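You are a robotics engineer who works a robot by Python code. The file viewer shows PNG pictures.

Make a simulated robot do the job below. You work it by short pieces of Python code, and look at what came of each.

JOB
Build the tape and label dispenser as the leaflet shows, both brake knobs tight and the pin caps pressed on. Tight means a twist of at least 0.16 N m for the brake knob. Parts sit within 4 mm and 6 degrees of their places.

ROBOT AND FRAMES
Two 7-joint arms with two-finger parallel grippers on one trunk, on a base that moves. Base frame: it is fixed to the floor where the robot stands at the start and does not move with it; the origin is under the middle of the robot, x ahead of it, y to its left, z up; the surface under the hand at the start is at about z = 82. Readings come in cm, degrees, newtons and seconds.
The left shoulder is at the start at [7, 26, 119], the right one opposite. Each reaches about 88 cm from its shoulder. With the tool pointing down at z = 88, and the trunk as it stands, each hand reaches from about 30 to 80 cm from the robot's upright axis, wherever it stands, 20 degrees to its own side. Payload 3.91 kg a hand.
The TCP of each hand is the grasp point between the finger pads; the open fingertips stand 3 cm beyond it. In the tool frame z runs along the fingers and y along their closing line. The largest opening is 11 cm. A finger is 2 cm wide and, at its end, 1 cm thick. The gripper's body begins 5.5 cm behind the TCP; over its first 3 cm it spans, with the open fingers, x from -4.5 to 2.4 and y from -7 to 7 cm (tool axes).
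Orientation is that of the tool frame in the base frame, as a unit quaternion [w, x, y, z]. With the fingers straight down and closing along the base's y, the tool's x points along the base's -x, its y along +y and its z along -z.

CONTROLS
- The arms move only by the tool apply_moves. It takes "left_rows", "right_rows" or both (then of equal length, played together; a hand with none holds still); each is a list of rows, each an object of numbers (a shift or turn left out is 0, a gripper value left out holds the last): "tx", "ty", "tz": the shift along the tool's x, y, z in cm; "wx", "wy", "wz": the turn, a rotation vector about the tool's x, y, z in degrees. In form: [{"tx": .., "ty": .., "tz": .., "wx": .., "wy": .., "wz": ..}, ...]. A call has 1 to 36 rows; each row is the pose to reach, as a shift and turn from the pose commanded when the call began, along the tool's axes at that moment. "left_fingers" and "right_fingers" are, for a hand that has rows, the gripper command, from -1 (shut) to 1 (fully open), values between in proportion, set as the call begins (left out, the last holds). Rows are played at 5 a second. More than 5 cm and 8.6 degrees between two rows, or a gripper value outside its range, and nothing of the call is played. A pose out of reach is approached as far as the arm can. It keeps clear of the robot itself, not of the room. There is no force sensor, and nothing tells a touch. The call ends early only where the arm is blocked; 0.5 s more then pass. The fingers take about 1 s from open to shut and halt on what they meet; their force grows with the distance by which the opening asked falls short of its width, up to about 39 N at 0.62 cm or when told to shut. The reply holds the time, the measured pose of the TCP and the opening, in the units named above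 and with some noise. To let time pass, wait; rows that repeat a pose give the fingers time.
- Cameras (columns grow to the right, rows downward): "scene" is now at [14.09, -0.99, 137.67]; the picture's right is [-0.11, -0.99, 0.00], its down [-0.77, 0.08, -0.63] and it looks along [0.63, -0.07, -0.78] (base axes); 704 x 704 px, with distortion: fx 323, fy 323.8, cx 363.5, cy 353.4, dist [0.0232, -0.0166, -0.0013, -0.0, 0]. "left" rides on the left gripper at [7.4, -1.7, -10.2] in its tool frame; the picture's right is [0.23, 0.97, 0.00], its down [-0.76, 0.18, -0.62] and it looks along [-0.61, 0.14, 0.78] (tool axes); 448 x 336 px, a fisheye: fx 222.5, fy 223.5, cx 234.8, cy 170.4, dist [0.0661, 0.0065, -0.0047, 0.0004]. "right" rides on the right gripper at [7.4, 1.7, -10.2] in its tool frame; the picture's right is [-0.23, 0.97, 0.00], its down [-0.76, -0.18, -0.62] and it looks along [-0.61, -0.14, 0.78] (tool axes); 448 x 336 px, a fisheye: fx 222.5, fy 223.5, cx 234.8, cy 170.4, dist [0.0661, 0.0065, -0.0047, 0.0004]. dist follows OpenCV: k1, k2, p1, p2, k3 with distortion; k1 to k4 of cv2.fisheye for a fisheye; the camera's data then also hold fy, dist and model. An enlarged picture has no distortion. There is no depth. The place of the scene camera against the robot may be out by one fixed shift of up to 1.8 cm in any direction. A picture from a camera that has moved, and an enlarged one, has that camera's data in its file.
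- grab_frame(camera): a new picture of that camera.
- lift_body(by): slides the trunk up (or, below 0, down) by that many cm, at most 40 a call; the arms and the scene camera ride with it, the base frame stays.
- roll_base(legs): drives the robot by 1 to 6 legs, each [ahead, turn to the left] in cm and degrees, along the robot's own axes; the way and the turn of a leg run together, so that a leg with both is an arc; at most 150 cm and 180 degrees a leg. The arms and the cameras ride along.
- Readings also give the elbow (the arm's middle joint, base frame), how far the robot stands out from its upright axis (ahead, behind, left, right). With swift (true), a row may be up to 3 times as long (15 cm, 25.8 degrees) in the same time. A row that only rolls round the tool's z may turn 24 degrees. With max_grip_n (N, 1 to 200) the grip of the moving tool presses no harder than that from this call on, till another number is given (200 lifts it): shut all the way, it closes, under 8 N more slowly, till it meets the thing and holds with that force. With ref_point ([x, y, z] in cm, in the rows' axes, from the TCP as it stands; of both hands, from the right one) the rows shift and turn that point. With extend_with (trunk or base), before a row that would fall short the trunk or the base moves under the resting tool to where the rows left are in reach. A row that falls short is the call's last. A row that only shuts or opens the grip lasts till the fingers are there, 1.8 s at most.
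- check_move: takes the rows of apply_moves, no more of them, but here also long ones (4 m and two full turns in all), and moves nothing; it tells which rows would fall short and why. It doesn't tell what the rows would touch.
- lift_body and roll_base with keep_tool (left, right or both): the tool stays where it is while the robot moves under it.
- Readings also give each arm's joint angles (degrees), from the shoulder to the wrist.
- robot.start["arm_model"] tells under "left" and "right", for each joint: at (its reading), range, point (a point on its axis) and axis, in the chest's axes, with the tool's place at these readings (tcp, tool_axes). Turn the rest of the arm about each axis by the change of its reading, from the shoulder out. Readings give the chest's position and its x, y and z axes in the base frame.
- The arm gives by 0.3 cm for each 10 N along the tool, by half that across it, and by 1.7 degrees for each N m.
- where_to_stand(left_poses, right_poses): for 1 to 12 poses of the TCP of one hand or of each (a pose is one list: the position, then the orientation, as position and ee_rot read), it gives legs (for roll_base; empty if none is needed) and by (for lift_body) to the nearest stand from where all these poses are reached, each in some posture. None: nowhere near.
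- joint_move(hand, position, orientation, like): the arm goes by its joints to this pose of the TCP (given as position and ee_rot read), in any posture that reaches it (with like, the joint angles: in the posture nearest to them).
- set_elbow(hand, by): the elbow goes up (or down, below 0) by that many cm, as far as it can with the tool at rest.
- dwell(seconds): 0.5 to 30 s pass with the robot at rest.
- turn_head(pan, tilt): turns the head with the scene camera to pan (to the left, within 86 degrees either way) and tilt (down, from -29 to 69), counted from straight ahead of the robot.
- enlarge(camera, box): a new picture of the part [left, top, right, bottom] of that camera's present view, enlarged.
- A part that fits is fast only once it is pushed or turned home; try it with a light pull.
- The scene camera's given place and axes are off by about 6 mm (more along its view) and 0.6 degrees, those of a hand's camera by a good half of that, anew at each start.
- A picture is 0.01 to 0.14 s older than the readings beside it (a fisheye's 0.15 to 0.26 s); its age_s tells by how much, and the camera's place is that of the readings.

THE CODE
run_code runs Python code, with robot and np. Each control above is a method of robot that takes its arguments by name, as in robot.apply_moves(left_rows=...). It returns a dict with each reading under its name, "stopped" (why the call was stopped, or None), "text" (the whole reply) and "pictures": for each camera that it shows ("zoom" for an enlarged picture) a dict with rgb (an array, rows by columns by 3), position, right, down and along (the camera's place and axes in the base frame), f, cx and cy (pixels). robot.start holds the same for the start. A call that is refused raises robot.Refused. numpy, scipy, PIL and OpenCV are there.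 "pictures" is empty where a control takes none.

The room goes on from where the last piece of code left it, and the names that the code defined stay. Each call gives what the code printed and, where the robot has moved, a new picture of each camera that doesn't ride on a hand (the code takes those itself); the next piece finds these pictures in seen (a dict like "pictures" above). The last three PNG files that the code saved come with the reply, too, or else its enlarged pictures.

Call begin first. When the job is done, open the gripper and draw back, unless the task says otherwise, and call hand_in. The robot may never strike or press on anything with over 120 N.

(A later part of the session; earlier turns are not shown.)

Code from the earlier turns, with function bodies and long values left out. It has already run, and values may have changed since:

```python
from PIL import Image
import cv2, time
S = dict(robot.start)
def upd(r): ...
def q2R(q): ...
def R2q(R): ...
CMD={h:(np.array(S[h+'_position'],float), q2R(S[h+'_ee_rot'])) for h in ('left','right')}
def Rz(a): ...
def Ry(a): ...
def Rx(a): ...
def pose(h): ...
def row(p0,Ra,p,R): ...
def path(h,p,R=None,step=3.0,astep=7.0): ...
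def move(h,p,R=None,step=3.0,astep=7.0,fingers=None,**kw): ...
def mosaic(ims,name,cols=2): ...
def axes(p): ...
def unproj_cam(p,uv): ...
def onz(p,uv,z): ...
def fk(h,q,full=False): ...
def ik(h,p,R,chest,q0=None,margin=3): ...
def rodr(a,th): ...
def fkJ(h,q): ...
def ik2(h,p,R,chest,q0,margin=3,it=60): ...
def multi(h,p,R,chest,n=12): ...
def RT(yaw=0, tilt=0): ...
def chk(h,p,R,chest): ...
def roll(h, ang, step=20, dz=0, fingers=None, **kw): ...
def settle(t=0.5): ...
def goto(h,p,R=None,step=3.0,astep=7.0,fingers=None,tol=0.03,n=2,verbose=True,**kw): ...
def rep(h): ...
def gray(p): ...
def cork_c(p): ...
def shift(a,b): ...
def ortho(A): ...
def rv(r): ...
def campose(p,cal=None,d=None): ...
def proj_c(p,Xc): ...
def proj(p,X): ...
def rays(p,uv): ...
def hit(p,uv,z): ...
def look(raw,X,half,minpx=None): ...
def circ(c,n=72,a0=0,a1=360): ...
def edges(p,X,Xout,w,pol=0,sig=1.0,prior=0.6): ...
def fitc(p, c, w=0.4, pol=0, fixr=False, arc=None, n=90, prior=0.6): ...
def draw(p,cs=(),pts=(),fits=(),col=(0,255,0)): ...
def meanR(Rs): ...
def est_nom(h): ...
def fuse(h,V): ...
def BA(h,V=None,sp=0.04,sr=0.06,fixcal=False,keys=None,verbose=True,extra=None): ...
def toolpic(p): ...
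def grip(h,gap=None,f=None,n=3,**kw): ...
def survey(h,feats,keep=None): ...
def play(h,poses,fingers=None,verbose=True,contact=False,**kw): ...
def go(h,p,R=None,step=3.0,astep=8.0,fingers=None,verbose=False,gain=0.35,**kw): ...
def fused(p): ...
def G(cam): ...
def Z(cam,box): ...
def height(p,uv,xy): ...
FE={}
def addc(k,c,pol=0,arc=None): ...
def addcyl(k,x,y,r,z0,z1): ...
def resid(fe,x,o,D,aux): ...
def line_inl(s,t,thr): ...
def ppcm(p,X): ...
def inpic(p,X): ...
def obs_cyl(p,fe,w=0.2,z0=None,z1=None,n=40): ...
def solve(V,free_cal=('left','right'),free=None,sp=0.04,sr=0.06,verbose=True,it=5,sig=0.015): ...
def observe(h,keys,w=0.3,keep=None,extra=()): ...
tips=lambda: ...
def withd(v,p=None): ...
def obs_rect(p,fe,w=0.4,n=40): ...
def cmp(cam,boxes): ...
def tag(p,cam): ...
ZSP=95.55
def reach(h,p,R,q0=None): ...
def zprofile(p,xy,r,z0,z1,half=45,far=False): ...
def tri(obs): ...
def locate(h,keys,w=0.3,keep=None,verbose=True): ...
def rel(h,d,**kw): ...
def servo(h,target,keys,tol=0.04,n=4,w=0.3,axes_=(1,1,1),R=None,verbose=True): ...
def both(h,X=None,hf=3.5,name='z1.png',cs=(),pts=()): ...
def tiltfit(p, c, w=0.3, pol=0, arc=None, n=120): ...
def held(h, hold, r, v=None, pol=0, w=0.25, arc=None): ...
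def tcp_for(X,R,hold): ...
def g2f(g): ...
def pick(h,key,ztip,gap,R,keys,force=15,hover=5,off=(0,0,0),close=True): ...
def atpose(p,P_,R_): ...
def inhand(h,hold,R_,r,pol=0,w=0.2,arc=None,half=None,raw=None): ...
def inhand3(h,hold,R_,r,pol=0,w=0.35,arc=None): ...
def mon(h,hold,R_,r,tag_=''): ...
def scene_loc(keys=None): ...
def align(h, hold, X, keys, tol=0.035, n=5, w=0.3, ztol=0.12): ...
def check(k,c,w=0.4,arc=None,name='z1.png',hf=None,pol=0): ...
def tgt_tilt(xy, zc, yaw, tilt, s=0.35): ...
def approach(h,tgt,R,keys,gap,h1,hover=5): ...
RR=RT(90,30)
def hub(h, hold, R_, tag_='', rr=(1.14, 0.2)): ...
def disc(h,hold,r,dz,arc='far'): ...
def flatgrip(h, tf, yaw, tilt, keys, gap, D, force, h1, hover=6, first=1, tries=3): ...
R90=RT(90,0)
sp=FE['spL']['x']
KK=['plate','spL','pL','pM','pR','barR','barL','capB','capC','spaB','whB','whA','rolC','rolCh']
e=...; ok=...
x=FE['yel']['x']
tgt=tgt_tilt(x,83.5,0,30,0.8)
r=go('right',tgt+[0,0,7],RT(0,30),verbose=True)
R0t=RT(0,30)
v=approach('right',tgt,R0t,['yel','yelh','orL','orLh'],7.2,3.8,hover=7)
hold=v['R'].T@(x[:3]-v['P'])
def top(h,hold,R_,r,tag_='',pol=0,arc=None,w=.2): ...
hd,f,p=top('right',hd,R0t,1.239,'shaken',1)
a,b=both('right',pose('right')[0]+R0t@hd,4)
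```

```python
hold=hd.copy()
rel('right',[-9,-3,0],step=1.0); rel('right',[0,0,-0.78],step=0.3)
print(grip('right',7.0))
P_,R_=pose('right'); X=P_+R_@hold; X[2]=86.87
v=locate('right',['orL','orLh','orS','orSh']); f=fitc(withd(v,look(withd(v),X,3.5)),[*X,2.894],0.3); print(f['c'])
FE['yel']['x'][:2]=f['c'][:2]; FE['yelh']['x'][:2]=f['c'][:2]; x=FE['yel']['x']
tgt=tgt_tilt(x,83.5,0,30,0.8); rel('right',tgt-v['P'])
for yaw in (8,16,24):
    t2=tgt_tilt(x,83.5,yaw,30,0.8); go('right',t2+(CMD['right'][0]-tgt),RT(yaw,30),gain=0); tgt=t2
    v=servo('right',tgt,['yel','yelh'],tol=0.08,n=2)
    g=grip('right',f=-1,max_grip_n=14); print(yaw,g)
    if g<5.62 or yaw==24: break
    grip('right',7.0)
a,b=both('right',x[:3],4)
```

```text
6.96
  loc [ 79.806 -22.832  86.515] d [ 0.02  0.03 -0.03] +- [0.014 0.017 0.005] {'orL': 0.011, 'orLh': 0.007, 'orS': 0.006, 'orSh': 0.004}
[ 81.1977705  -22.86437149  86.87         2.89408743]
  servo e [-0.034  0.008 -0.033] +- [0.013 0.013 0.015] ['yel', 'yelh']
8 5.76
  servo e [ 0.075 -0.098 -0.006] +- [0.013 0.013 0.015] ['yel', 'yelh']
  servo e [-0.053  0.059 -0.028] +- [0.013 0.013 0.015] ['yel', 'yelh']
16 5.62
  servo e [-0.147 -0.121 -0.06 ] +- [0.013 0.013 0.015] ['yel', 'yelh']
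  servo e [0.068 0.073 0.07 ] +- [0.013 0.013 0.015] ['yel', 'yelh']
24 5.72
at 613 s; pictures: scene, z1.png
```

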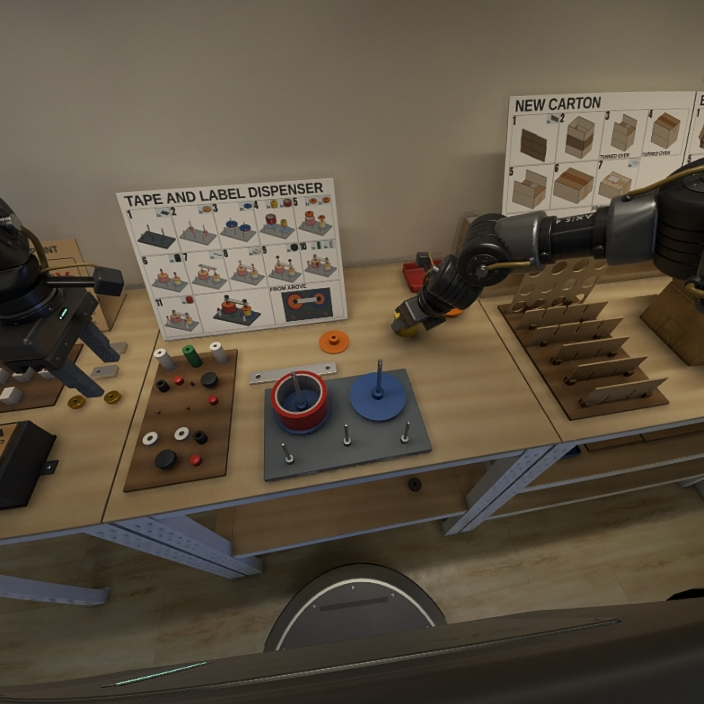

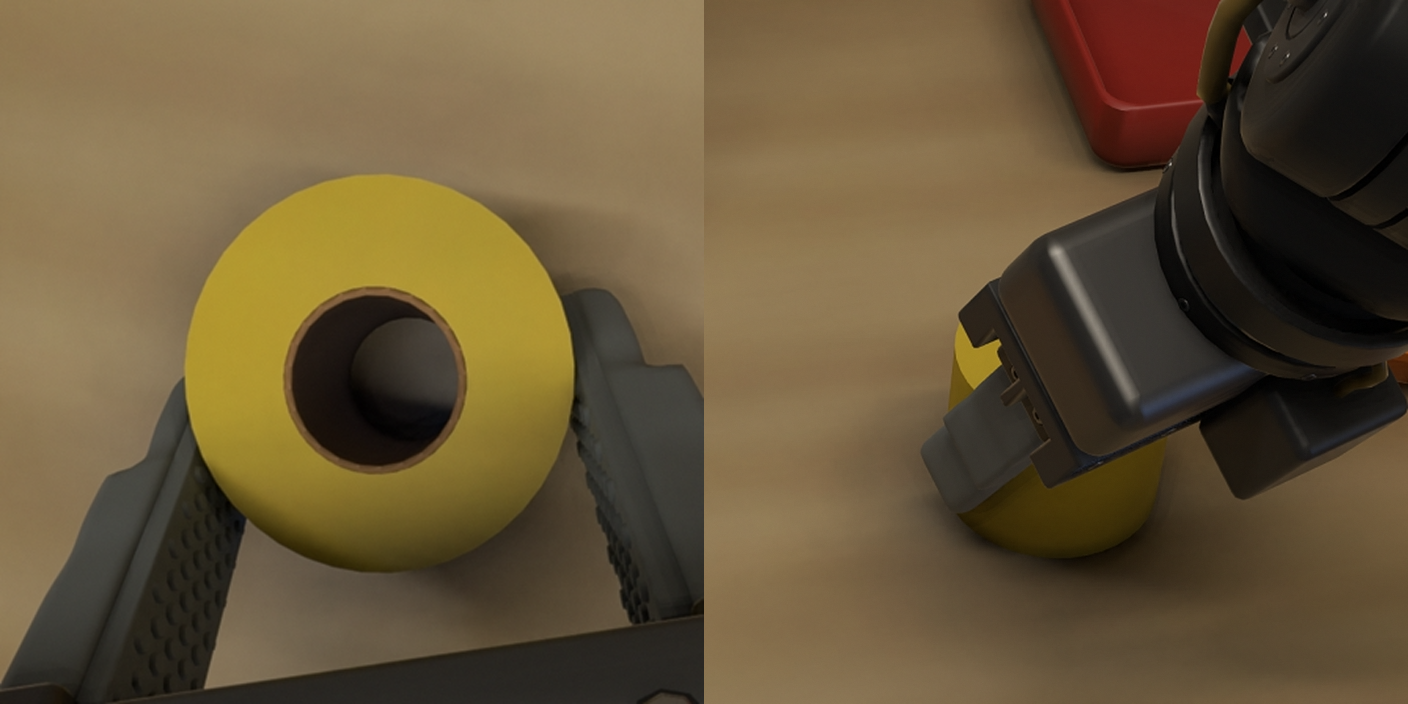

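```python
grip('right',7.0); yaw=17.5
t2=tgt_tilt(x,83.5,yaw,30,0.8); go('right',t2+(CMD['right'][0]-tgt),RT(yaw,30),gain=0); tgt=t2
v=servo('right',tgt,['yel','yelh'],tol=0.08,n=2); print(grip('right',f=-1,max_grip_n=14)); Rg=RT(yaw,30)
hold=v['R'].T@(x[:3]-v['P']); hd,f,p=top('right',hold,Rg,1.239,'closed',1)
rel('right',[0,0,1],step=0.4); settle(2); hd,f,p=top('right',hd,Rg,1.239,'lift',1); hold=hd.copy()
sp=FE['spR']['x']; KK=['plate','spL','pL','pM','pR','barR','barL','tapeL','orS','orSh','blueR']
go('right',tcp_for([x[0],x[1],102],Rg,hold),Rg,step=1.5)
r=go('right',tcp_for([sp[0],sp[1],102],RR,hold),RR,step=1.5,astep=5,verbose=True); hd,f,p=top('right',hold,RR,1.239,'over',1)
ok=not r['stopped'] and np.abs(hd-hold).max()<0.1
if ok:
    hubR=FE['blueR']['x']; X=np.array([hubR[0],hubR[1],86.08+4.8+0.4])
    r=go('right',tcp_for(X,RR,hold),RR,step=1.0,verbose=True)
    v,e=align('right',hold,X,KK,tol=0.05)
    f2,b=disc('right',hold,2.894,0,None)
    a=withd(v,look(withd(v),X,3.2)); mosaic([cv2.resize(draw(a,cs=[[*hubR[:2],85.9,1.15],[*hubR[:2],86.48,1.2]]),(704,704)),draw(b,fits=[f2])],'z1.png')
```

```text
servo e [0.116 0.085 0.031] +- [0.013 0.013 0.015] ['yel', 'yelh']
  servo e [-0.015 -0.062  0.074] +- [0.013 0.013 0.015] ['yel', 'yelh']
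5.61
closed [1.41  0.013 0.336] r 1.235 1.0 gap 5.61 t 619.2
lift [1.412 0.012 0.338] r 1.234 1.0 gap 5.61 t 622.8
right at [ 62.14 -15.14 101.43] err [ 0.04 -0.08 -0.16] rot [-0.1  0.1 -0.1] gap 5.61 j [ 112   34 -112  119  -43   14  -90] t 629.7
over [1.412 0.014 0.337] r 1.233 0.93 gap 5.61 t 629.7
right at [ 61.99 -15.05  90.96] err [-0.15 -0.02  0.09] rot [-0.1  0.1 -0.1] gap 5.61 j [ 100   32 -117  115  -38    3  -99] t 632.8
  align e [ 0.031  0.082 -0.08 ] +- [0.012 0.014 0.007] ['plate', 'pM', 'barR', 'orS', 'orSh', 'blueR']
  align e [ 0.016 -0.034  0.063] +- [0.01  0.013 0.007] ['plate', 'pM', 'pR', 'barR', 'orS', 'orSh', 'blueR']
scene disc [ 62.08 -13.6   91.23   2.89] pred [ 62.2  -13.51  91.23] tilt [-0.2 -0. ] 0.78
at 634 s; pictures: scene, z1.png
```

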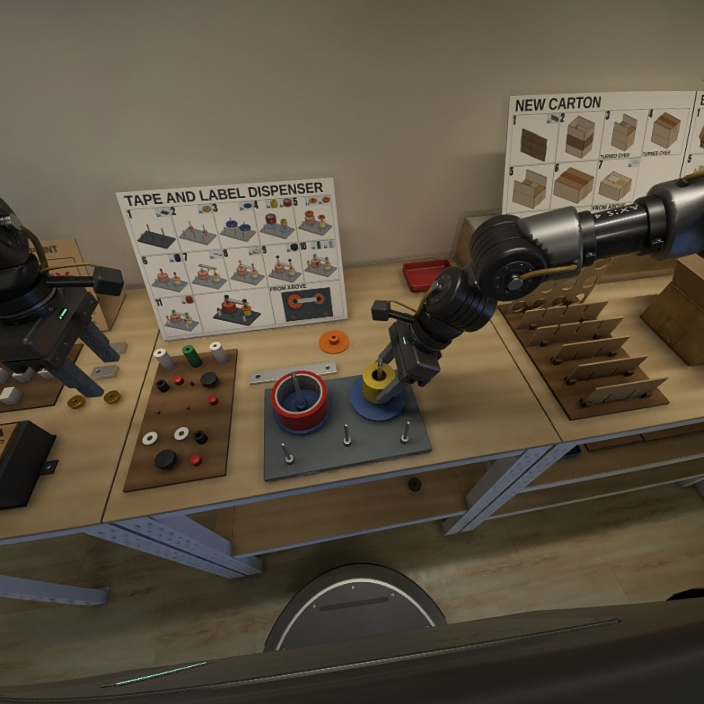

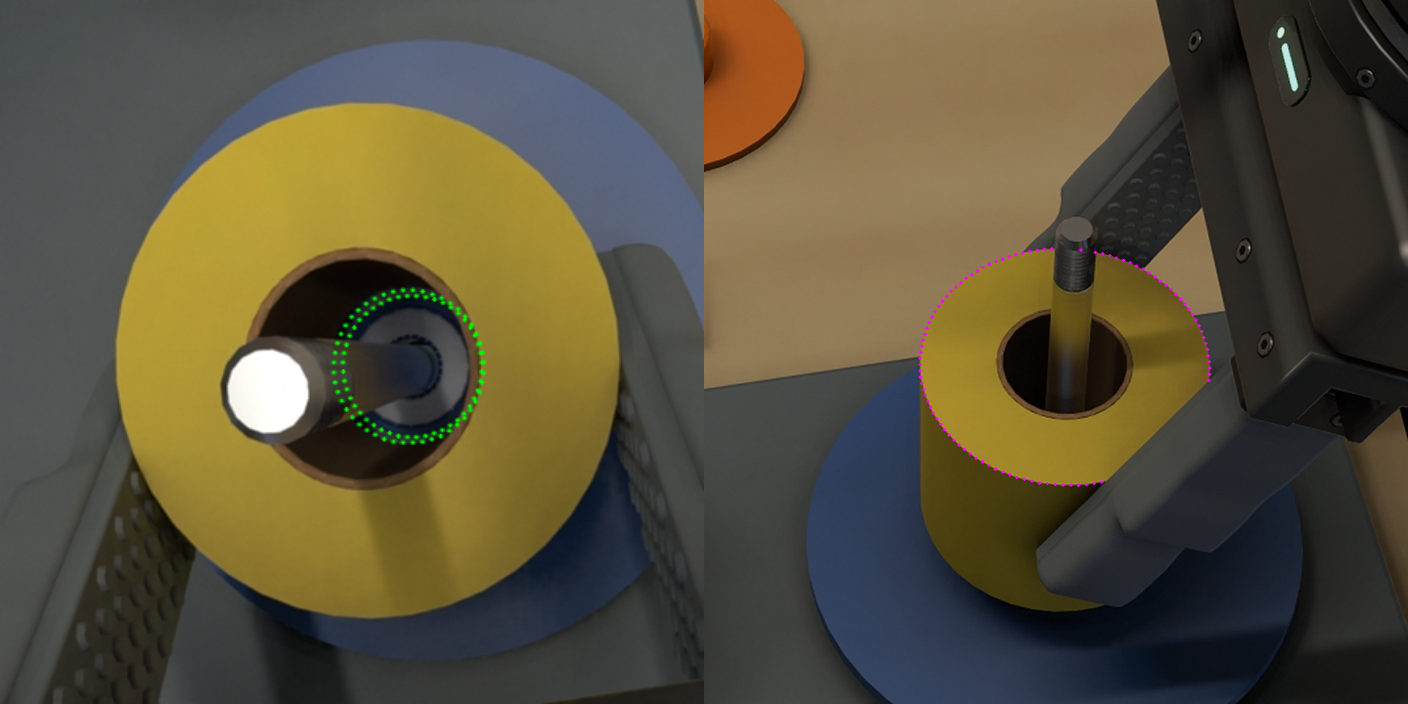

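```python
rel('right',[0,0,-0.8],step=0.2,verbose=True); hd,f,p=top('right',hold,RR,1.239,'on hub',1)
v=locate('right',KK); Xh=v['P']+v['R']@hd; print(Xh.round(3))
if np.abs(hd-hold).max()<0.1:
    rel('right',[0,0,89.53-Xh[2]],step=0.25,verbose=True); hd,f,p=top('right',hold,RR,1.239,'down',1)
    v=locate('right',KK); Xh=v['P']+v['R']@hd; print(Xh.round(3))
    print(grip('right',7.2))
    rel('right',[0,0,12],step=1.5)
    go('right',[78,-30,100],RT(30,30),fingers=g2f(3.6))
    check('yelR',np.array([sp[0],sp[1],89.48,2.894]),hf=6,w=.3)
```

```text
right at [ 62.18 -14.95  90.07] err [0.06 0.01 0.05] rot [-0.1  0.1 -0.1] gap 5.61 j [  99   32 -117  114  -37    3 -100] t 635.4
on hub [1.411 0.012 0.337] r 1.232 0.84 gap 5.61 t 635.4
  loc [ 62.128 -15.033  90.016] d [ 0.01  0.02 -0.01] +- [0.01  0.013 0.006] {'plate': 0.022, 'pM': 0.011, 'pR': 0.007, 'barR': 0.019, 'orS': 0.009, 'orSh': 0.006, 'blueR': 0.015}
[ 62.144 -13.642  90.426]
right at [ 62.09 -14.91  89.15] err [-0.03  0.05  0.03] rot [-0.1  0.1 -0.1] gap 5.61 j [  97   32 -117  114  -37    2 -100] t 637.0
down [1.411 0.013 0.337] r 1.232 0.84 gap 5.61 t 637.0
  loc [ 62.14  -14.988  89.108] d [ 0.03 -0.07 -0.03] +- [0.009 0.012 0.006] {'plate': 0.017, 'pM': 0.011, 'pR': 0.007, 'barR': 0.018, 'orS': 0.01, 'orSh': 0.005, 'blueR': 0.009}
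[ 62.157 -13.597  89.519]
7.2
yelR free [ 62.05 -13.58  89.58   2.89] tilt [-0.1  0.1] 0.95 | at z [ 62.11 -13.59  89.48   2.9 ] off [0.   0.07]
at 644 s; pictures: scene, z1.png
```

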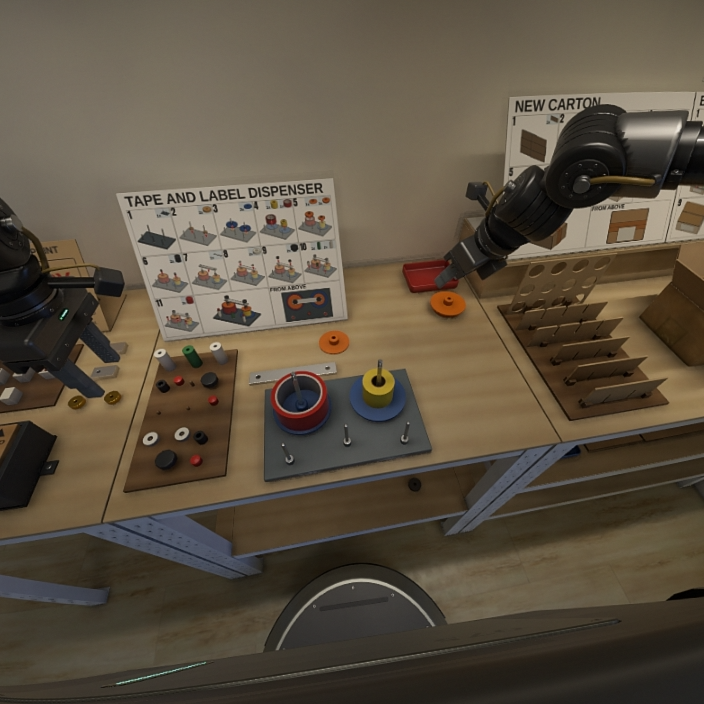

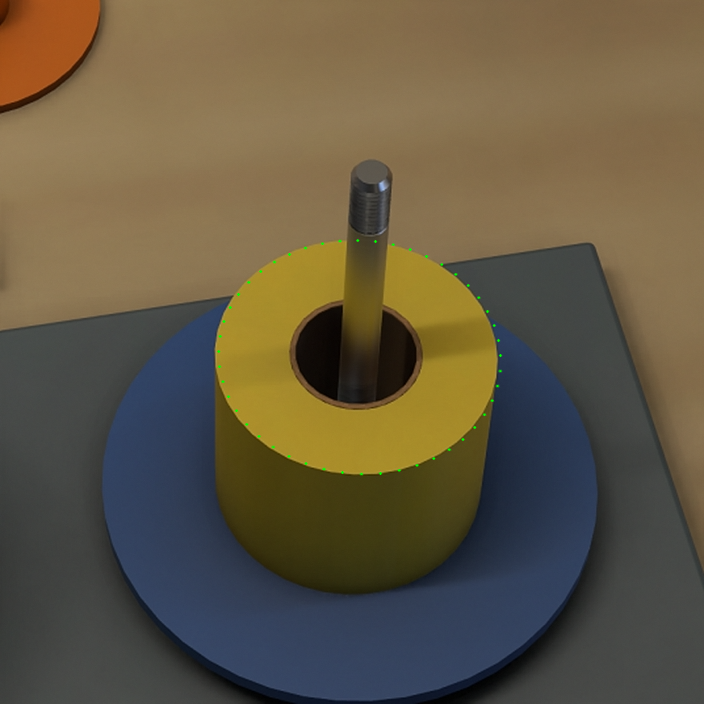

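```python
addc('yelR',[62.11,-13.59,89.48,2.894],0,'far')
x=FE['orLh']['x']
go('right',[82,-34,96],RT(5,30))
v,yaw=flatgrip('right',lambda y:tgt_tilt(x,84.0+0.08,y,30),5,30,['orL','orLh'],3.4,2.3,10,1.8,first=1,tries=3)
Rg=RT(yaw,30); hold=v['R'].T@(x[:3]-v['P']); print(hold.round(3))
hd,f,p=hub('right',hold,Rg,'closed')
a,b=both('right',x[:3],4)
```

```text
servo e [0.021 0.074 0.038] +- [0.017 0.017 0.02 ] ['orL', 'orLh']
  servo e [-0.023  0.038 -0.074] +- [0.015 0.015 0.018] ['orL', 'orLh']
  servo e [-0.01   0.006  0.048] +- [0.015 0.015 0.018] ['orL', 'orLh']
yaw 5 gap 2.23 flat 2.12
  servo e [-0.038  0.011  0.03 ] +- [0.015 0.015 0.018] ['orL', 'orLh']
yaw 16.1 gap 2.15 flat 2.12
  servo e [ 0.043 -0.015  0.039] +- [0.016 0.016 0.018] ['orL', 'orLh']
yaw 19.7 gap 2.12 flat 2.12
[0.015 0.024 1.935]
closed [-0.043 -0.01   1.902] r 1.155 0.67 gap 2.12 t 664.0
at 664 s; pictures: scene, z1.png
```

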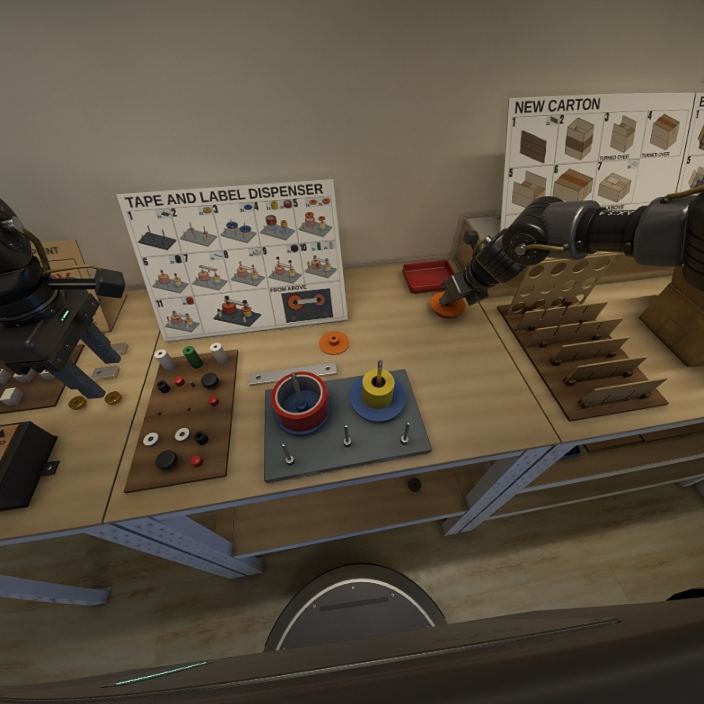

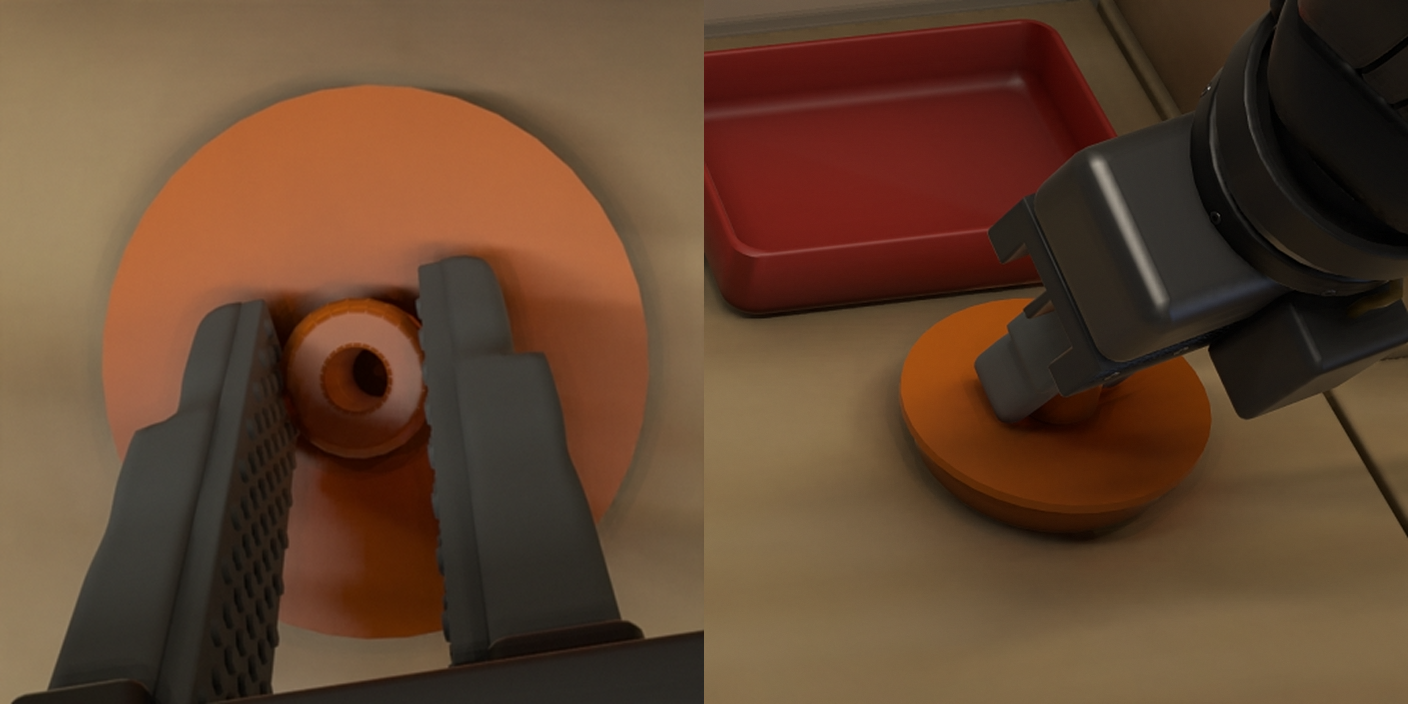

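```python
rel('right',[0,0,1.0],step=0.4); hd,f,p=hub('right',hd,Rg,'lift')
settle(2); rel('right',[0,0,1]); rel('right',[0,0,-1]); hd,f,p=hub('right',hd,Rg,'down')
hd2,f,p=top('right',hd+Rg.T@[0,0,-1.4],Rg,4.29,'disc'); print('axis by disc',(hd2+Rg.T@[0,0,1.4]).round(3))
hold=hd.copy(); sp=FE['spL']['x']; KK=['plate','pL','pM','pR','barR','barL','capB','capC','spaB','whB','whA','rolC','rolCh','rolBh']
go('right',tcp_for([80,-32,101],Rg,hold),Rg,step=1.5)
go('right',tcp_for([sp[0],sp[1],101],RR,hold),RR,step=1.5,astep=5,verbose=True); hd,f,p=hub('right',hold,RR,'over')
ok=S['right_finger_gap']>2.0 and np.abs(hd-hold).max()<0.1
if ok:
    X=[sp[0],sp[1],ZSP+3.3+0.4]
    go('right',tcp_for(X,RR,hold),RR,step=0.6)
    f2,b=disc('right',hold,4.29,-1.4,None)
    v,e=align('right',hold,X,KK,tol=0.05); ok=np.abs(e[:2]).max()<0.08 and np.abs(f2['tilt']).max()<1.5
    a=withd(v,look(withd(v),X,1.3)); a=cv2.resize(draw(a,cs=[[*sp[:2],ZSP,.28]]),(704,704))
if ok:
    rel('right',[0,0,-1.2],step=0.25,verbose=True); hd,f,p=hub('right',hold,RR,'in')
    v=locate('right',KK); Xh=v['P']+v['R']@hd; print(Xh.round(3))
mosaic([a,cv2.resize(p['rgb'],(704,704))],'z1.png')
```

```text
lift [-0.04  -0.013  1.904] r 1.153 0.7 gap 2.12 t 665.5
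down [-0.04  -0.012  1.904] r 1.153 0.71 gap 2.12 t 669.6
disc [-0.738 -0.007  3.117] r 4.308 0.79 gap 2.12 t 669.6
axis by disc [-0.038 -0.007  1.905]
right at [ 61.03  -0.16 102.74] err [-0.1   0.06  0.07] rot [-0.2  0.  -0.1] gap 2.11 j [ 112   12 -107  110  -41   10  -76] t 678.8
over [-0.017  0.023  1.917] r 1.13 0.68 gap 2.11 t 678.8
scene disc [61.08  0.67 97.73  4.29] pred [61.15  0.72 97.9 ] tilt [-0.1  0.1] 0.76
  align e [ 0.024  0.041 -0.035] +- [0.021 0.016 0.009] ['plate', 'pL', 'barR', 'barL', 'capB', 'capC', 'spaB']
right at [61.04 -0.3  99.75] err [-0.1  -0.09  0.01] rot [-0.1  0.  -0.1] gap 2.11 j [ 108   12 -109  110  -40    7  -78] t 682.1
in [-0.017  0.022  1.917] r 1.13 0.69 gap 2.11 t 682.1
  loc [61.075 -0.313 99.697] d [0.03 0.02 0.  ] +- [0.021 0.015 0.009] {'plate': 0.02, 'pL': 0.004, 'barR': 0.005, 'barL': 0.012, 'capC': 0.006, 'spaB': 0.003}
[61.098  0.627 98.027]
at 682 s; pictures: scene, z1.png
```

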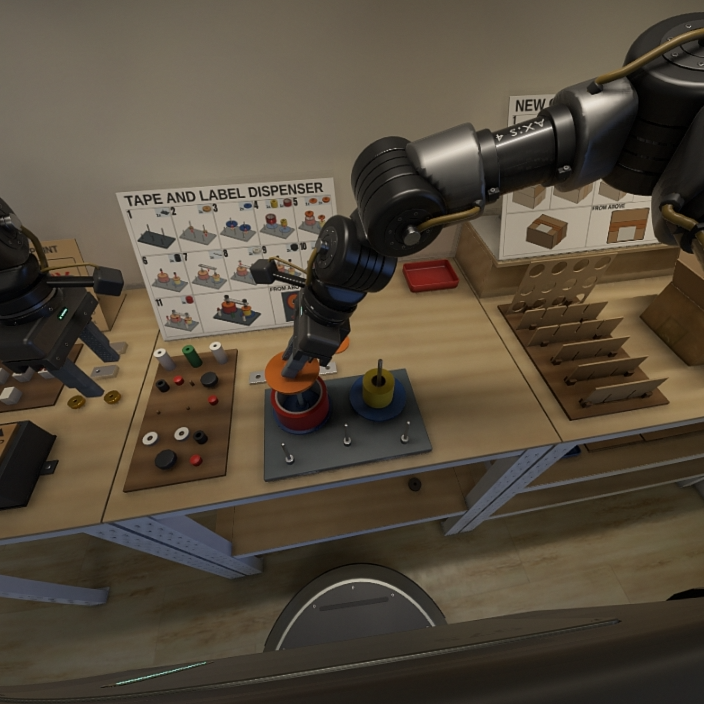

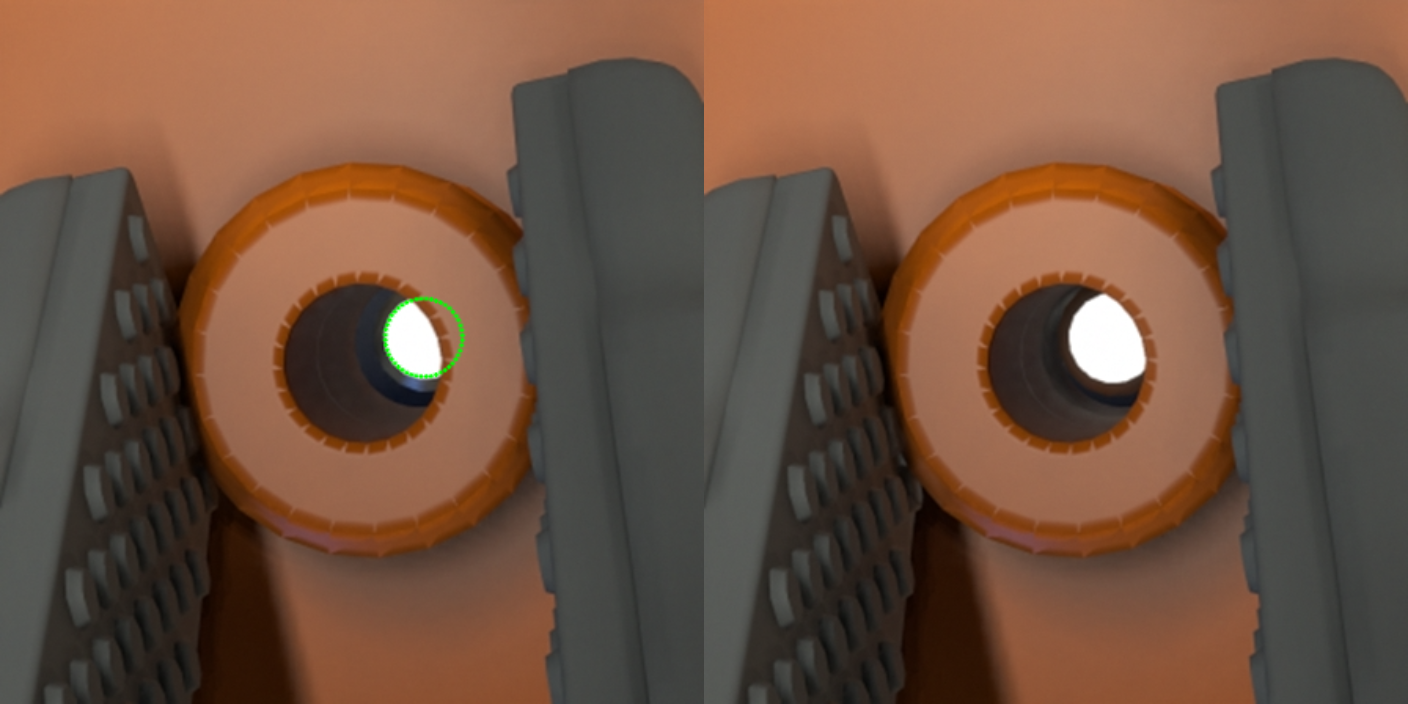

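```python
rel('right',[0.02,0.07,-4.0],step=0.4,verbose=True); hd,f,p=hub('right',hold,RR,'mid')
v=locate('right',KK); Xh=v['P']+v['R']@hd; print(Xh.round(3))
if np.abs(hd-hold).max()<0.1:
    rel('right',[sp[0]-Xh[0],sp[1]-Xh[1],91.26-Xh[2]],step=0.3,verbose=True); hd,f,p=hub('right',hold,RR,'low')
    v=locate('right',KK); Xh=v['P']+v['R']@hd; print(Xh.round(3))
    print(grip('right',3.6))
    rel('right',[0,0,8.5],step=1.5)
    go('right',[78,-14,101],RT(60,30))
    check('orL',np.array([sp[0],sp[1],89.78,4.29]),arc='far',hf=6,w=.3)
```

```text
right at [61.08 -0.2  95.73] err [-0.08 -0.06 -0.01] rot [-0.1  0.  -0.1] gap 2.11 j [ 104   11 -111  108  -39    3  -81] t 685.3
mid [-0.017  0.022  1.917] r 1.129 0.67 gap 2.11 t 685.3
  loc [61.108 -0.192 95.648] d [ 0.01  0.03 -0.03] +- [0.019 0.013 0.008] {'plate': 0.014, 'pL': 0.005, 'barR': 0.006, 'barL': 0.013, 'capC': 0.004}
[61.131  0.747 93.977]
right at [61.08 -0.37 93.09] err [-0.06 -0.18  0.07] rot [ 0.1 -0.   0. ] gap 2.11 j [ 101   11 -113  108  -37    1  -83] t 688.1
low [-0.017  0.022  1.917] r 1.13 0.66 gap 2.11 t 688.1
  loc [61.116 -0.313 93.033] d [-0.01  0.06 -0.03] +- [0.019 0.015 0.008] {'plate': 0.016, 'pL': 0.004, 'barR': 0.008, 'barL': 0.013}
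[61.137  0.629 91.364]
3.6
orL free [61.1   0.65 89.81  4.29] tilt [-0.  0.] 0.96 | at z [61.11  0.65 89.78  4.29] off [-0.   -0.05]
at 695 s; pictures: scene, z1.png
```

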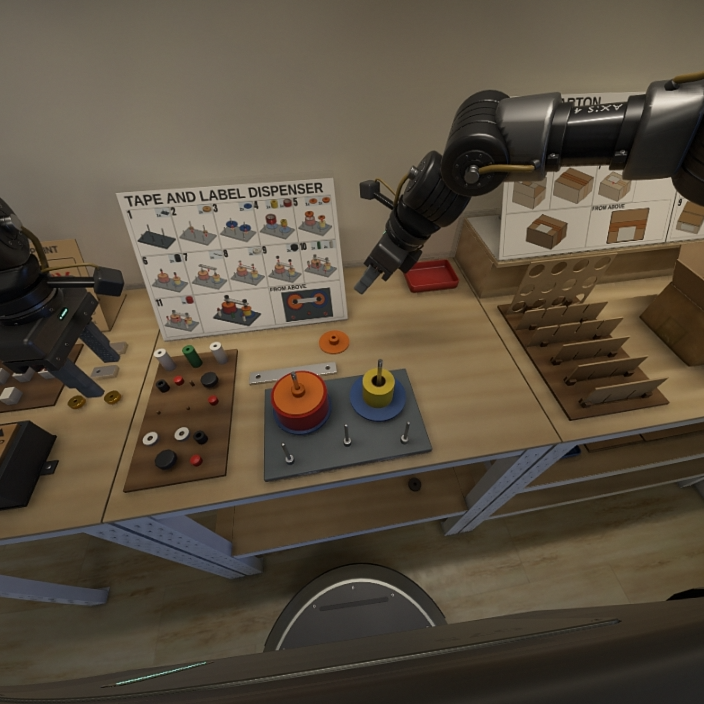

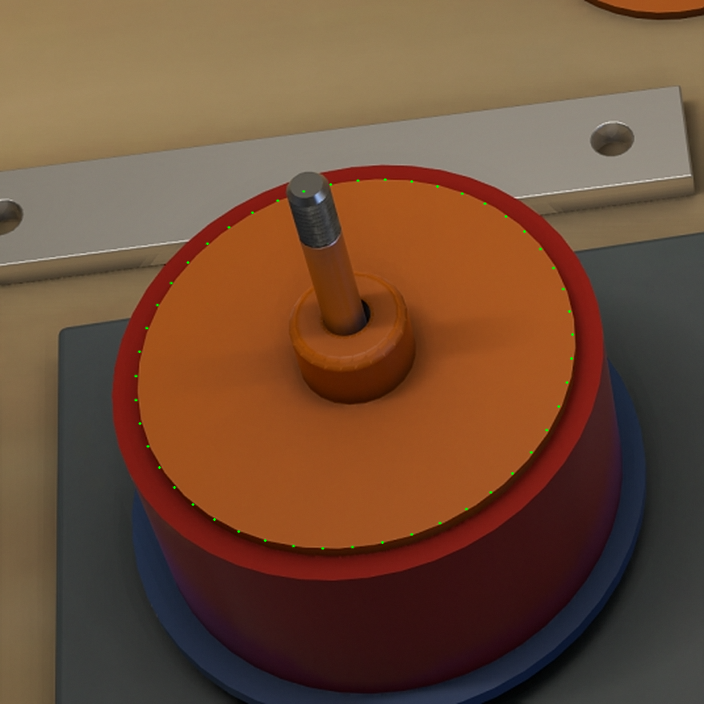

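```python
addc('orLL',[61.11,.65,89.78,4.29],0,'far')
x=FE['orSh']['x']
v,yaw=flatgrip('right',lambda y:tgt_tilt(x,82.38+0.08,y,30),72,30,['orS','orSh','barR','barL','plate'],3.4,2.3,9,1.8,first=-1,tries=3,hover=8)
Rg=RT(yaw,30); hold=v['R'].T@(x[:3]-v['P']); print(hold.round(3))
hd,f,p=hub('right',hold,Rg,'closed')
rel('right',[0,0,1.0],step=0.4); hd,f,p=hub('right',hd,Rg,'lift')
settle(2); rel('right',[0,0,1]); rel('right',[0,0,-1]); hd,f,p=hub('right',hd,Rg,'down')
hd2,f,p=top('right',hd+Rg.T@[0,0,-1.4],Rg,3.493,'disc'); print('axis by disc',(hd2+Rg.T@[0,0,1.4]).round(3))
f2,b=disc('right',hd,3.493,-1.4,None)
mosaic([cv2.resize(draw(p,fits=[f]),(704,704)),draw(b,fits=[f2])],'z1.png')
```

```text
servo e [-0.01   0.011  0.042] +- [0.015 0.014 0.017] ['orS', 'barR', 'barL', 'plate']
  servo e [-0.06  -0.007 -0.009] +- [0.014 0.013 0.016] ['orS', 'barR', 'barL', 'plate']
yaw 72 gap 2.24 flat 2.12
  servo e [-0.001  0.077 -0.039] +- [0.014 0.012 0.017] ['orS', 'barR', 'barL', 'plate']
  servo e [-0.007 -0.071  0.014] +- [0.014 0.012 0.017] ['orS', 'barR', 'barL', 'plate']
  servo e [-0.018  0.017  0.021] +- [0.014 0.012 0.017] ['orS', 'barR', 'barL', 'plate']
yaw 59.5 gap 2.14 flat 2.12
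  servo e [0.022 0.08  0.052] +- [0.014 0.012 0.017] ['orS', 'barR', 'barL', 'plate']
  servo e [-0.002 -0.031 -0.043] +- [0.014 0.012 0.017] ['orS', 'barR', 'barL', 'plate']
yaw 56.7 gap 2.14 flat 2.12
  servo e [-0.052 -0.045 -0.102] +- [0.014 0.013 0.017] ['orS', 'barR', 'barL', 'plate']
  servo e [0.048 0.031 0.079] +- [0.014 0.012 0.017] ['orS', 'barR', 'barL', 'plate']
  servo e [ 0.026  0.009 -0.015] +- [0.014 0.012 0.017] ['orS', 'barR', 'barL', 'plate']
yaw 59.5 gap 2.13 flat 2.12
[-0.03   0.016  1.981]
closed [-0.053 -0.006  1.968] r 1.154 0.81 gap 2.13 t 723.2
lift [-0.049 -0.01   1.97 ] r 1.152 0.78 gap 2.13 t 724.8
down [-0.049 -0.01   1.97 ] r 1.152 0.79 gap 2.13 t 729.1
disc [-0.749  0.005  3.183] r 3.507 0.77 gap 2.13 t 729.1
axis by disc [-0.049  0.005  1.97 ]
scene disc [78.71 -6.05 83.65  3.49] pred [78.81 -5.94 83.4 ] tilt [-0.3  0.1] 0.65
at 729 s; pictures: scene, z1.png
```

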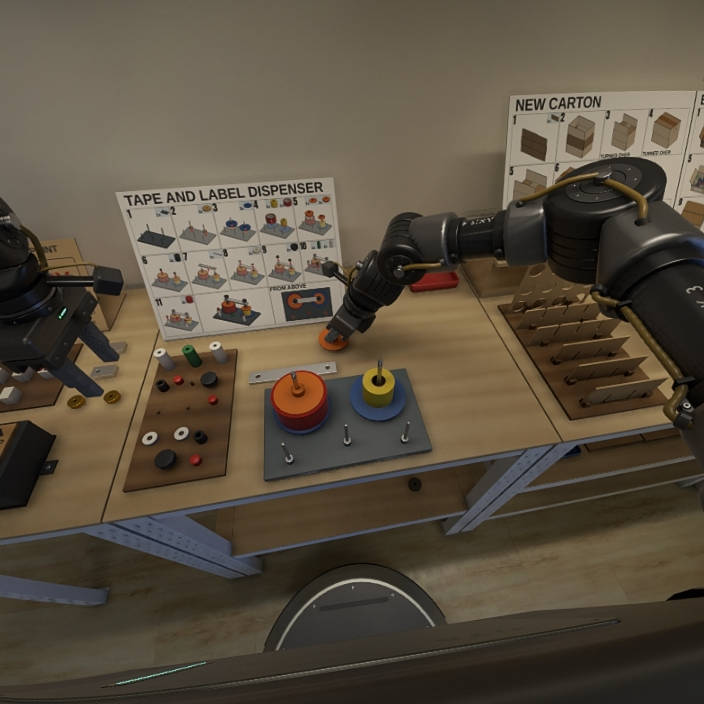

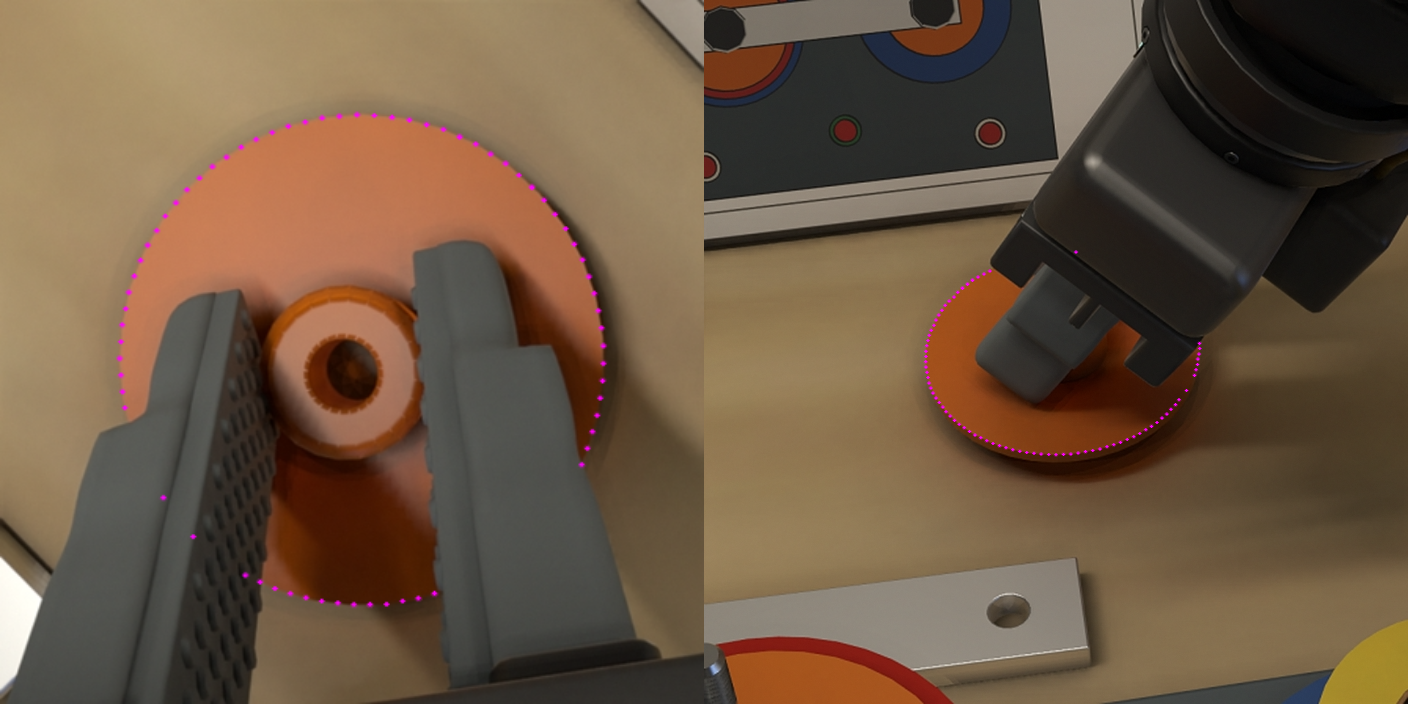

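```python
hold=np.array([-0.049,0.0,1.97]); sp=FE['spR']['x']; KK=['plate','pL','pM','pR','barR','barL','orLL']
go('right',tcp_for([78,-7,99.5],Rg,hold),Rg,step=1.5)
go('right',tcp_for([sp[0],sp[1],99.5],RR,hold),RR,step=1.5,astep=5,verbose=True); hd,f,p=hub('right',hold,RR,'over')
ok=S['right_finger_gap']>2.0 and np.abs(hd-hold).max()<0.1
if ok:
    X=[sp[0],sp[1],ZSP+1.7+0.4]
    go('right',tcp_for(X,RR,hold),RR,step=0.6)
    v,e=align('right',hold,X,KK,tol=0.05); ok=np.abs(e[:2]).max()<0.08
if ok:
    rel('right',[0,0,-2.3],step=0.3,verbose=True); hd,f,p=hub('right',hold,RR,'in')
    v=locate('right',KK); Xh=v['P']+v['R']@hd; print(Xh.round(3)); ok=np.abs(hd-hold).max()<0.1 and Xh[2]<95.5
    Image.fromarray(p['rgb']).save('z2.png')
if ok:
    rel('right',[sp[0]-Xh[0],sp[1]-Xh[1],91.25-Xh[2]],step=0.4,verbose=True); hd,f,p=hub('right',hold,RR,'low')
    v=locate('right',KK); Xh=v['P']+v['R']@hd; print(Xh.round(3))
    print(grip('right',3.6))
    rel('right',[0,0,8.5],step=1.5)
    go('right',[60,-36,106],RT(45,0))
    check('orS',np.array([sp[0],sp[1],89.78,3.493]),arc='far',hf=6,w=.3)
```

```text
right at [ 62.05 -14.68 101.26] err [-0.06 -0.07  0.03] rot [0.3 0.1 0.1] gap 2.13 j [ 112   34 -112  118  -42   13  -90] t 735.5
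over [-0.05  -0.009  1.969] r 1.15 0.73 gap 2.13 t 735.5
  align e [-0.032  0.047  0.042] +- [0.024 0.019 0.013] ['plate', 'pM', 'barR']
right at [ 62.14 -14.71  97.36] err [ 0.04 -0.09  0.29] rot [ 0.3  0.  -0.1] gap 2.16 j [ 108   33 -115  118  -40    9  -93] t 739.5
in [-0.057 -0.014  1.965] r 1.154 0.72 gap 2.16 t 739.5
  loc [ 62.169 -14.652  97.378] d [-0.    0.04  0.03] +- [0.017 0.019 0.012] {'plate': 0.02, 'pL': 0.007, 'pM': 0.003, 'pR': 0.006, 'barR': 0.006}
[ 62.161 -13.705  95.654]
at 740 s; pictures: scene, z2.png
```

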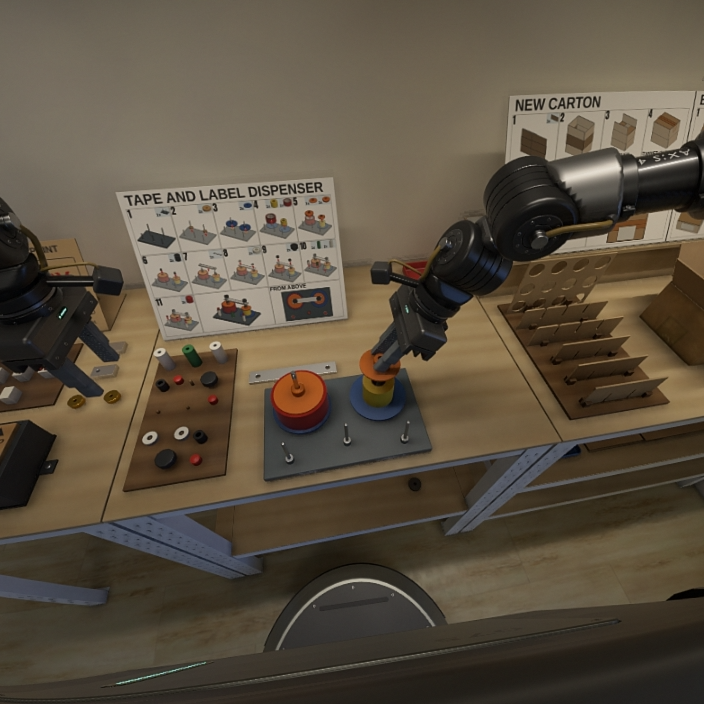

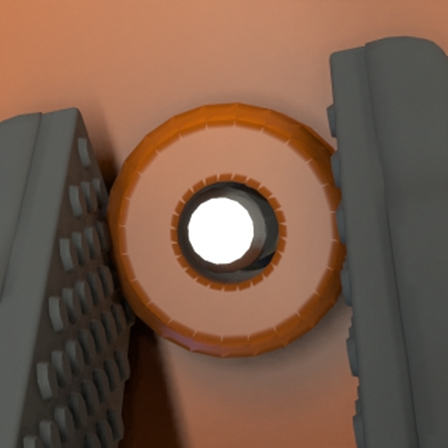

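```python
rel('right',[-0.06,0.04,0.5],step=0.3,verbose=True); hd,f,p=hub('right',hold,RR,'eased')
f2,b=disc('right',hold,3.493,-1.4,None)
v=locate('right',KK); Xh=v['P']+v['R']@hd; print(Xh.round(3))
mosaic([cv2.resize(p['rgb'],(704,704)),draw(b,fits=[f2])],'z1.png')
```

```text
right at [ 62.04 -14.53  97.46] err [ 0.    0.05 -0.11] rot [0.2 0.  0.1] gap 2.16 j [ 108   33 -115  118  -40    9  -93] t 740.8
eased [-0.058 -0.014  1.965] r 1.154 0.76 gap 2.16 t 740.8
scene disc [ 62.07 -13.66  94.49   3.49] pred [ 62.04 -13.58  94.33] tilt [0.2 0.4] 0.74
  loc [ 62.102 -14.618  97.458] d [0.01 0.04 0.04] +- [0.018 0.019 0.012] {'plate': 0.025, 'pM': 0.004, 'pR': 0.005, 'barR': 0.006}
[ 62.088 -13.68   95.73 ]
at 741 s; pictures: scene, z1.png
```

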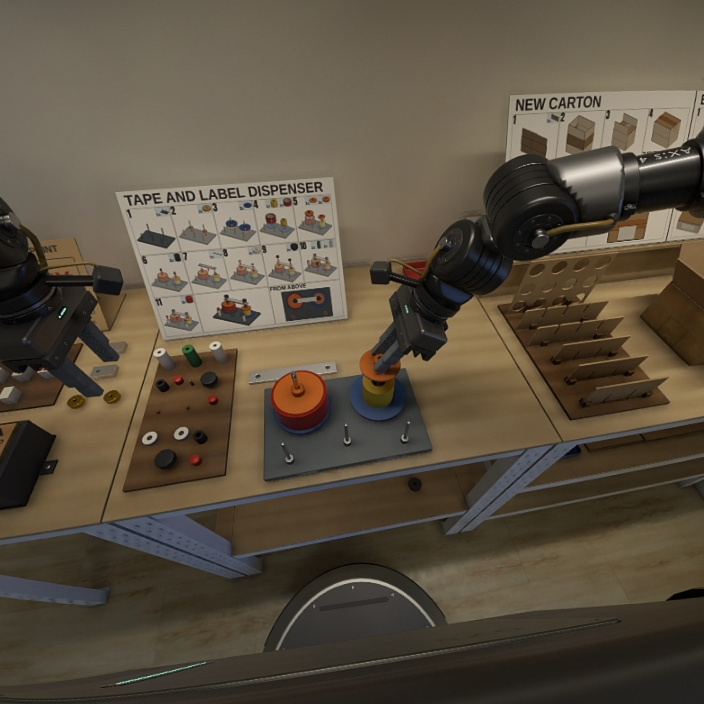

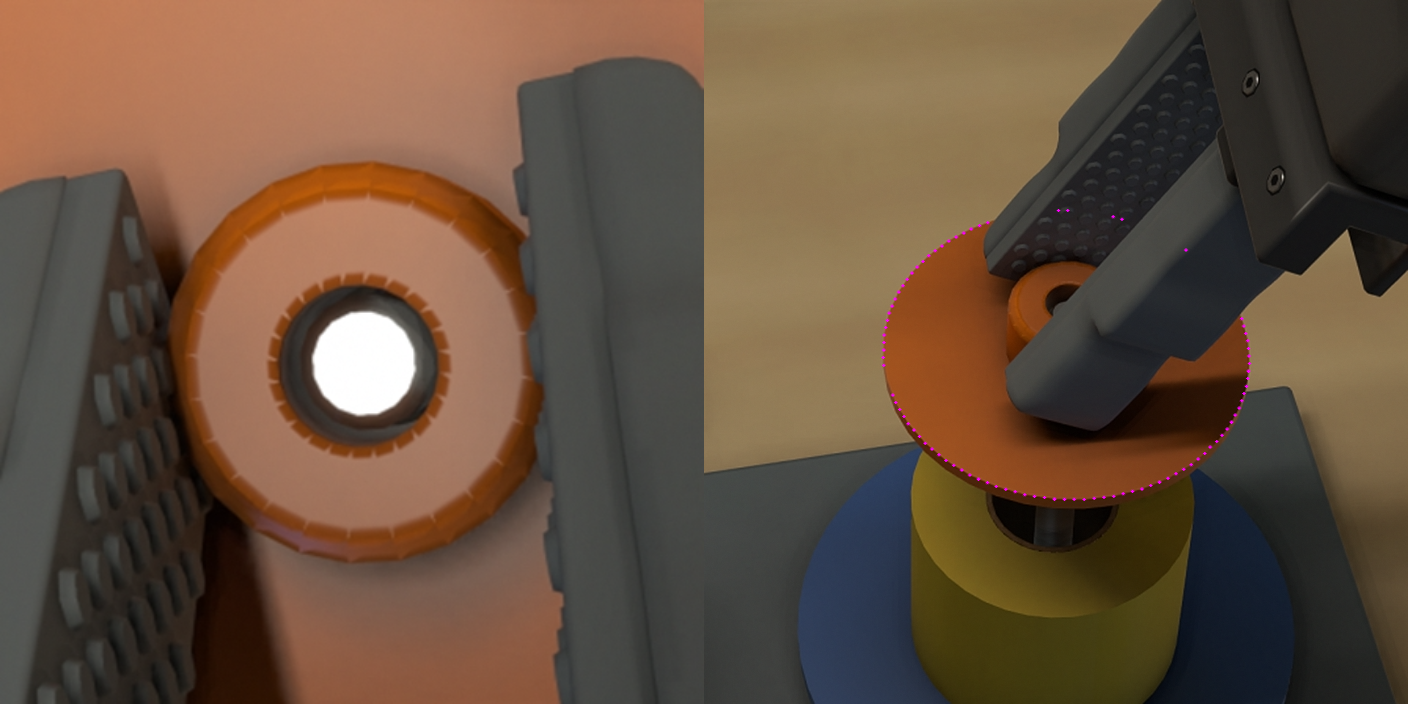

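```python
def slide(h,hold,xy,zend,keys,dz=1.0,step=0.25):
    v=locate(h,keys,verbose=False); Xh=v['P']+v['R']@hold
    for i in range(20):
        d=max(zend-Xh[2],-dz)
        if d>-0.06: break
        e=np.array(xy[:2])-Xh[:2]; e=e*(np.abs(e)>0.035)*0.8
        r=rel(h,[e[0],e[1],d],step=step); z0=Xh[2]
        v=locate(h,keys,verbose=False); Xh=v['P']+v['R']@hold; print('  slide',Xh.round(3),'lag',round(Xh[2]-z0-d,2),'gap',S[h+'_finger_gap'])
        if Xh[2]-z0-d>0.22 or r['stopped']: print('  binds'); return v,Xh,False
    return v,Xh,True
hold=hd.copy()
v,Xh,ok=slide('right',hold,sp,91.26,KK)
hd,f,p=hub('right',hold,RR,'low')
if ok:
    print(grip('right',3.6))
    rel('right',[0,0,8.5],step=1.5)
    go('right',[60,-36,106],RT(45,0))
    check('orS',np.array([sp[0],sp[1],89.78,3.493]),arc='far',hf=6,w=.3)
```

```text
slide [ 62.039 -13.661  94.802] lag 0.07 gap 2.16
  slide [ 62.117 -13.627  93.779] lag -0.02 gap 2.16
  slide [ 62.144 -13.668  92.821] lag 0.04 gap 2.16
  slide [ 62.135 -13.7    91.815] lag -0.01 gap 2.16
  slide [ 62.153 -13.687  91.274] lag 0.01 gap 2.16
low [-0.057 -0.016  1.965] r 1.154 0.66 gap 2.16 t 748.8
3.56
orS free [ 62.09 -13.66  89.87   3.49] tilt [-0.1  0. ] 0.95 | at z [ 62.15 -13.68  89.78   3.5 ] off [ 0.04 -0.01]
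at 755 s; pictures: scene, z1.png
```

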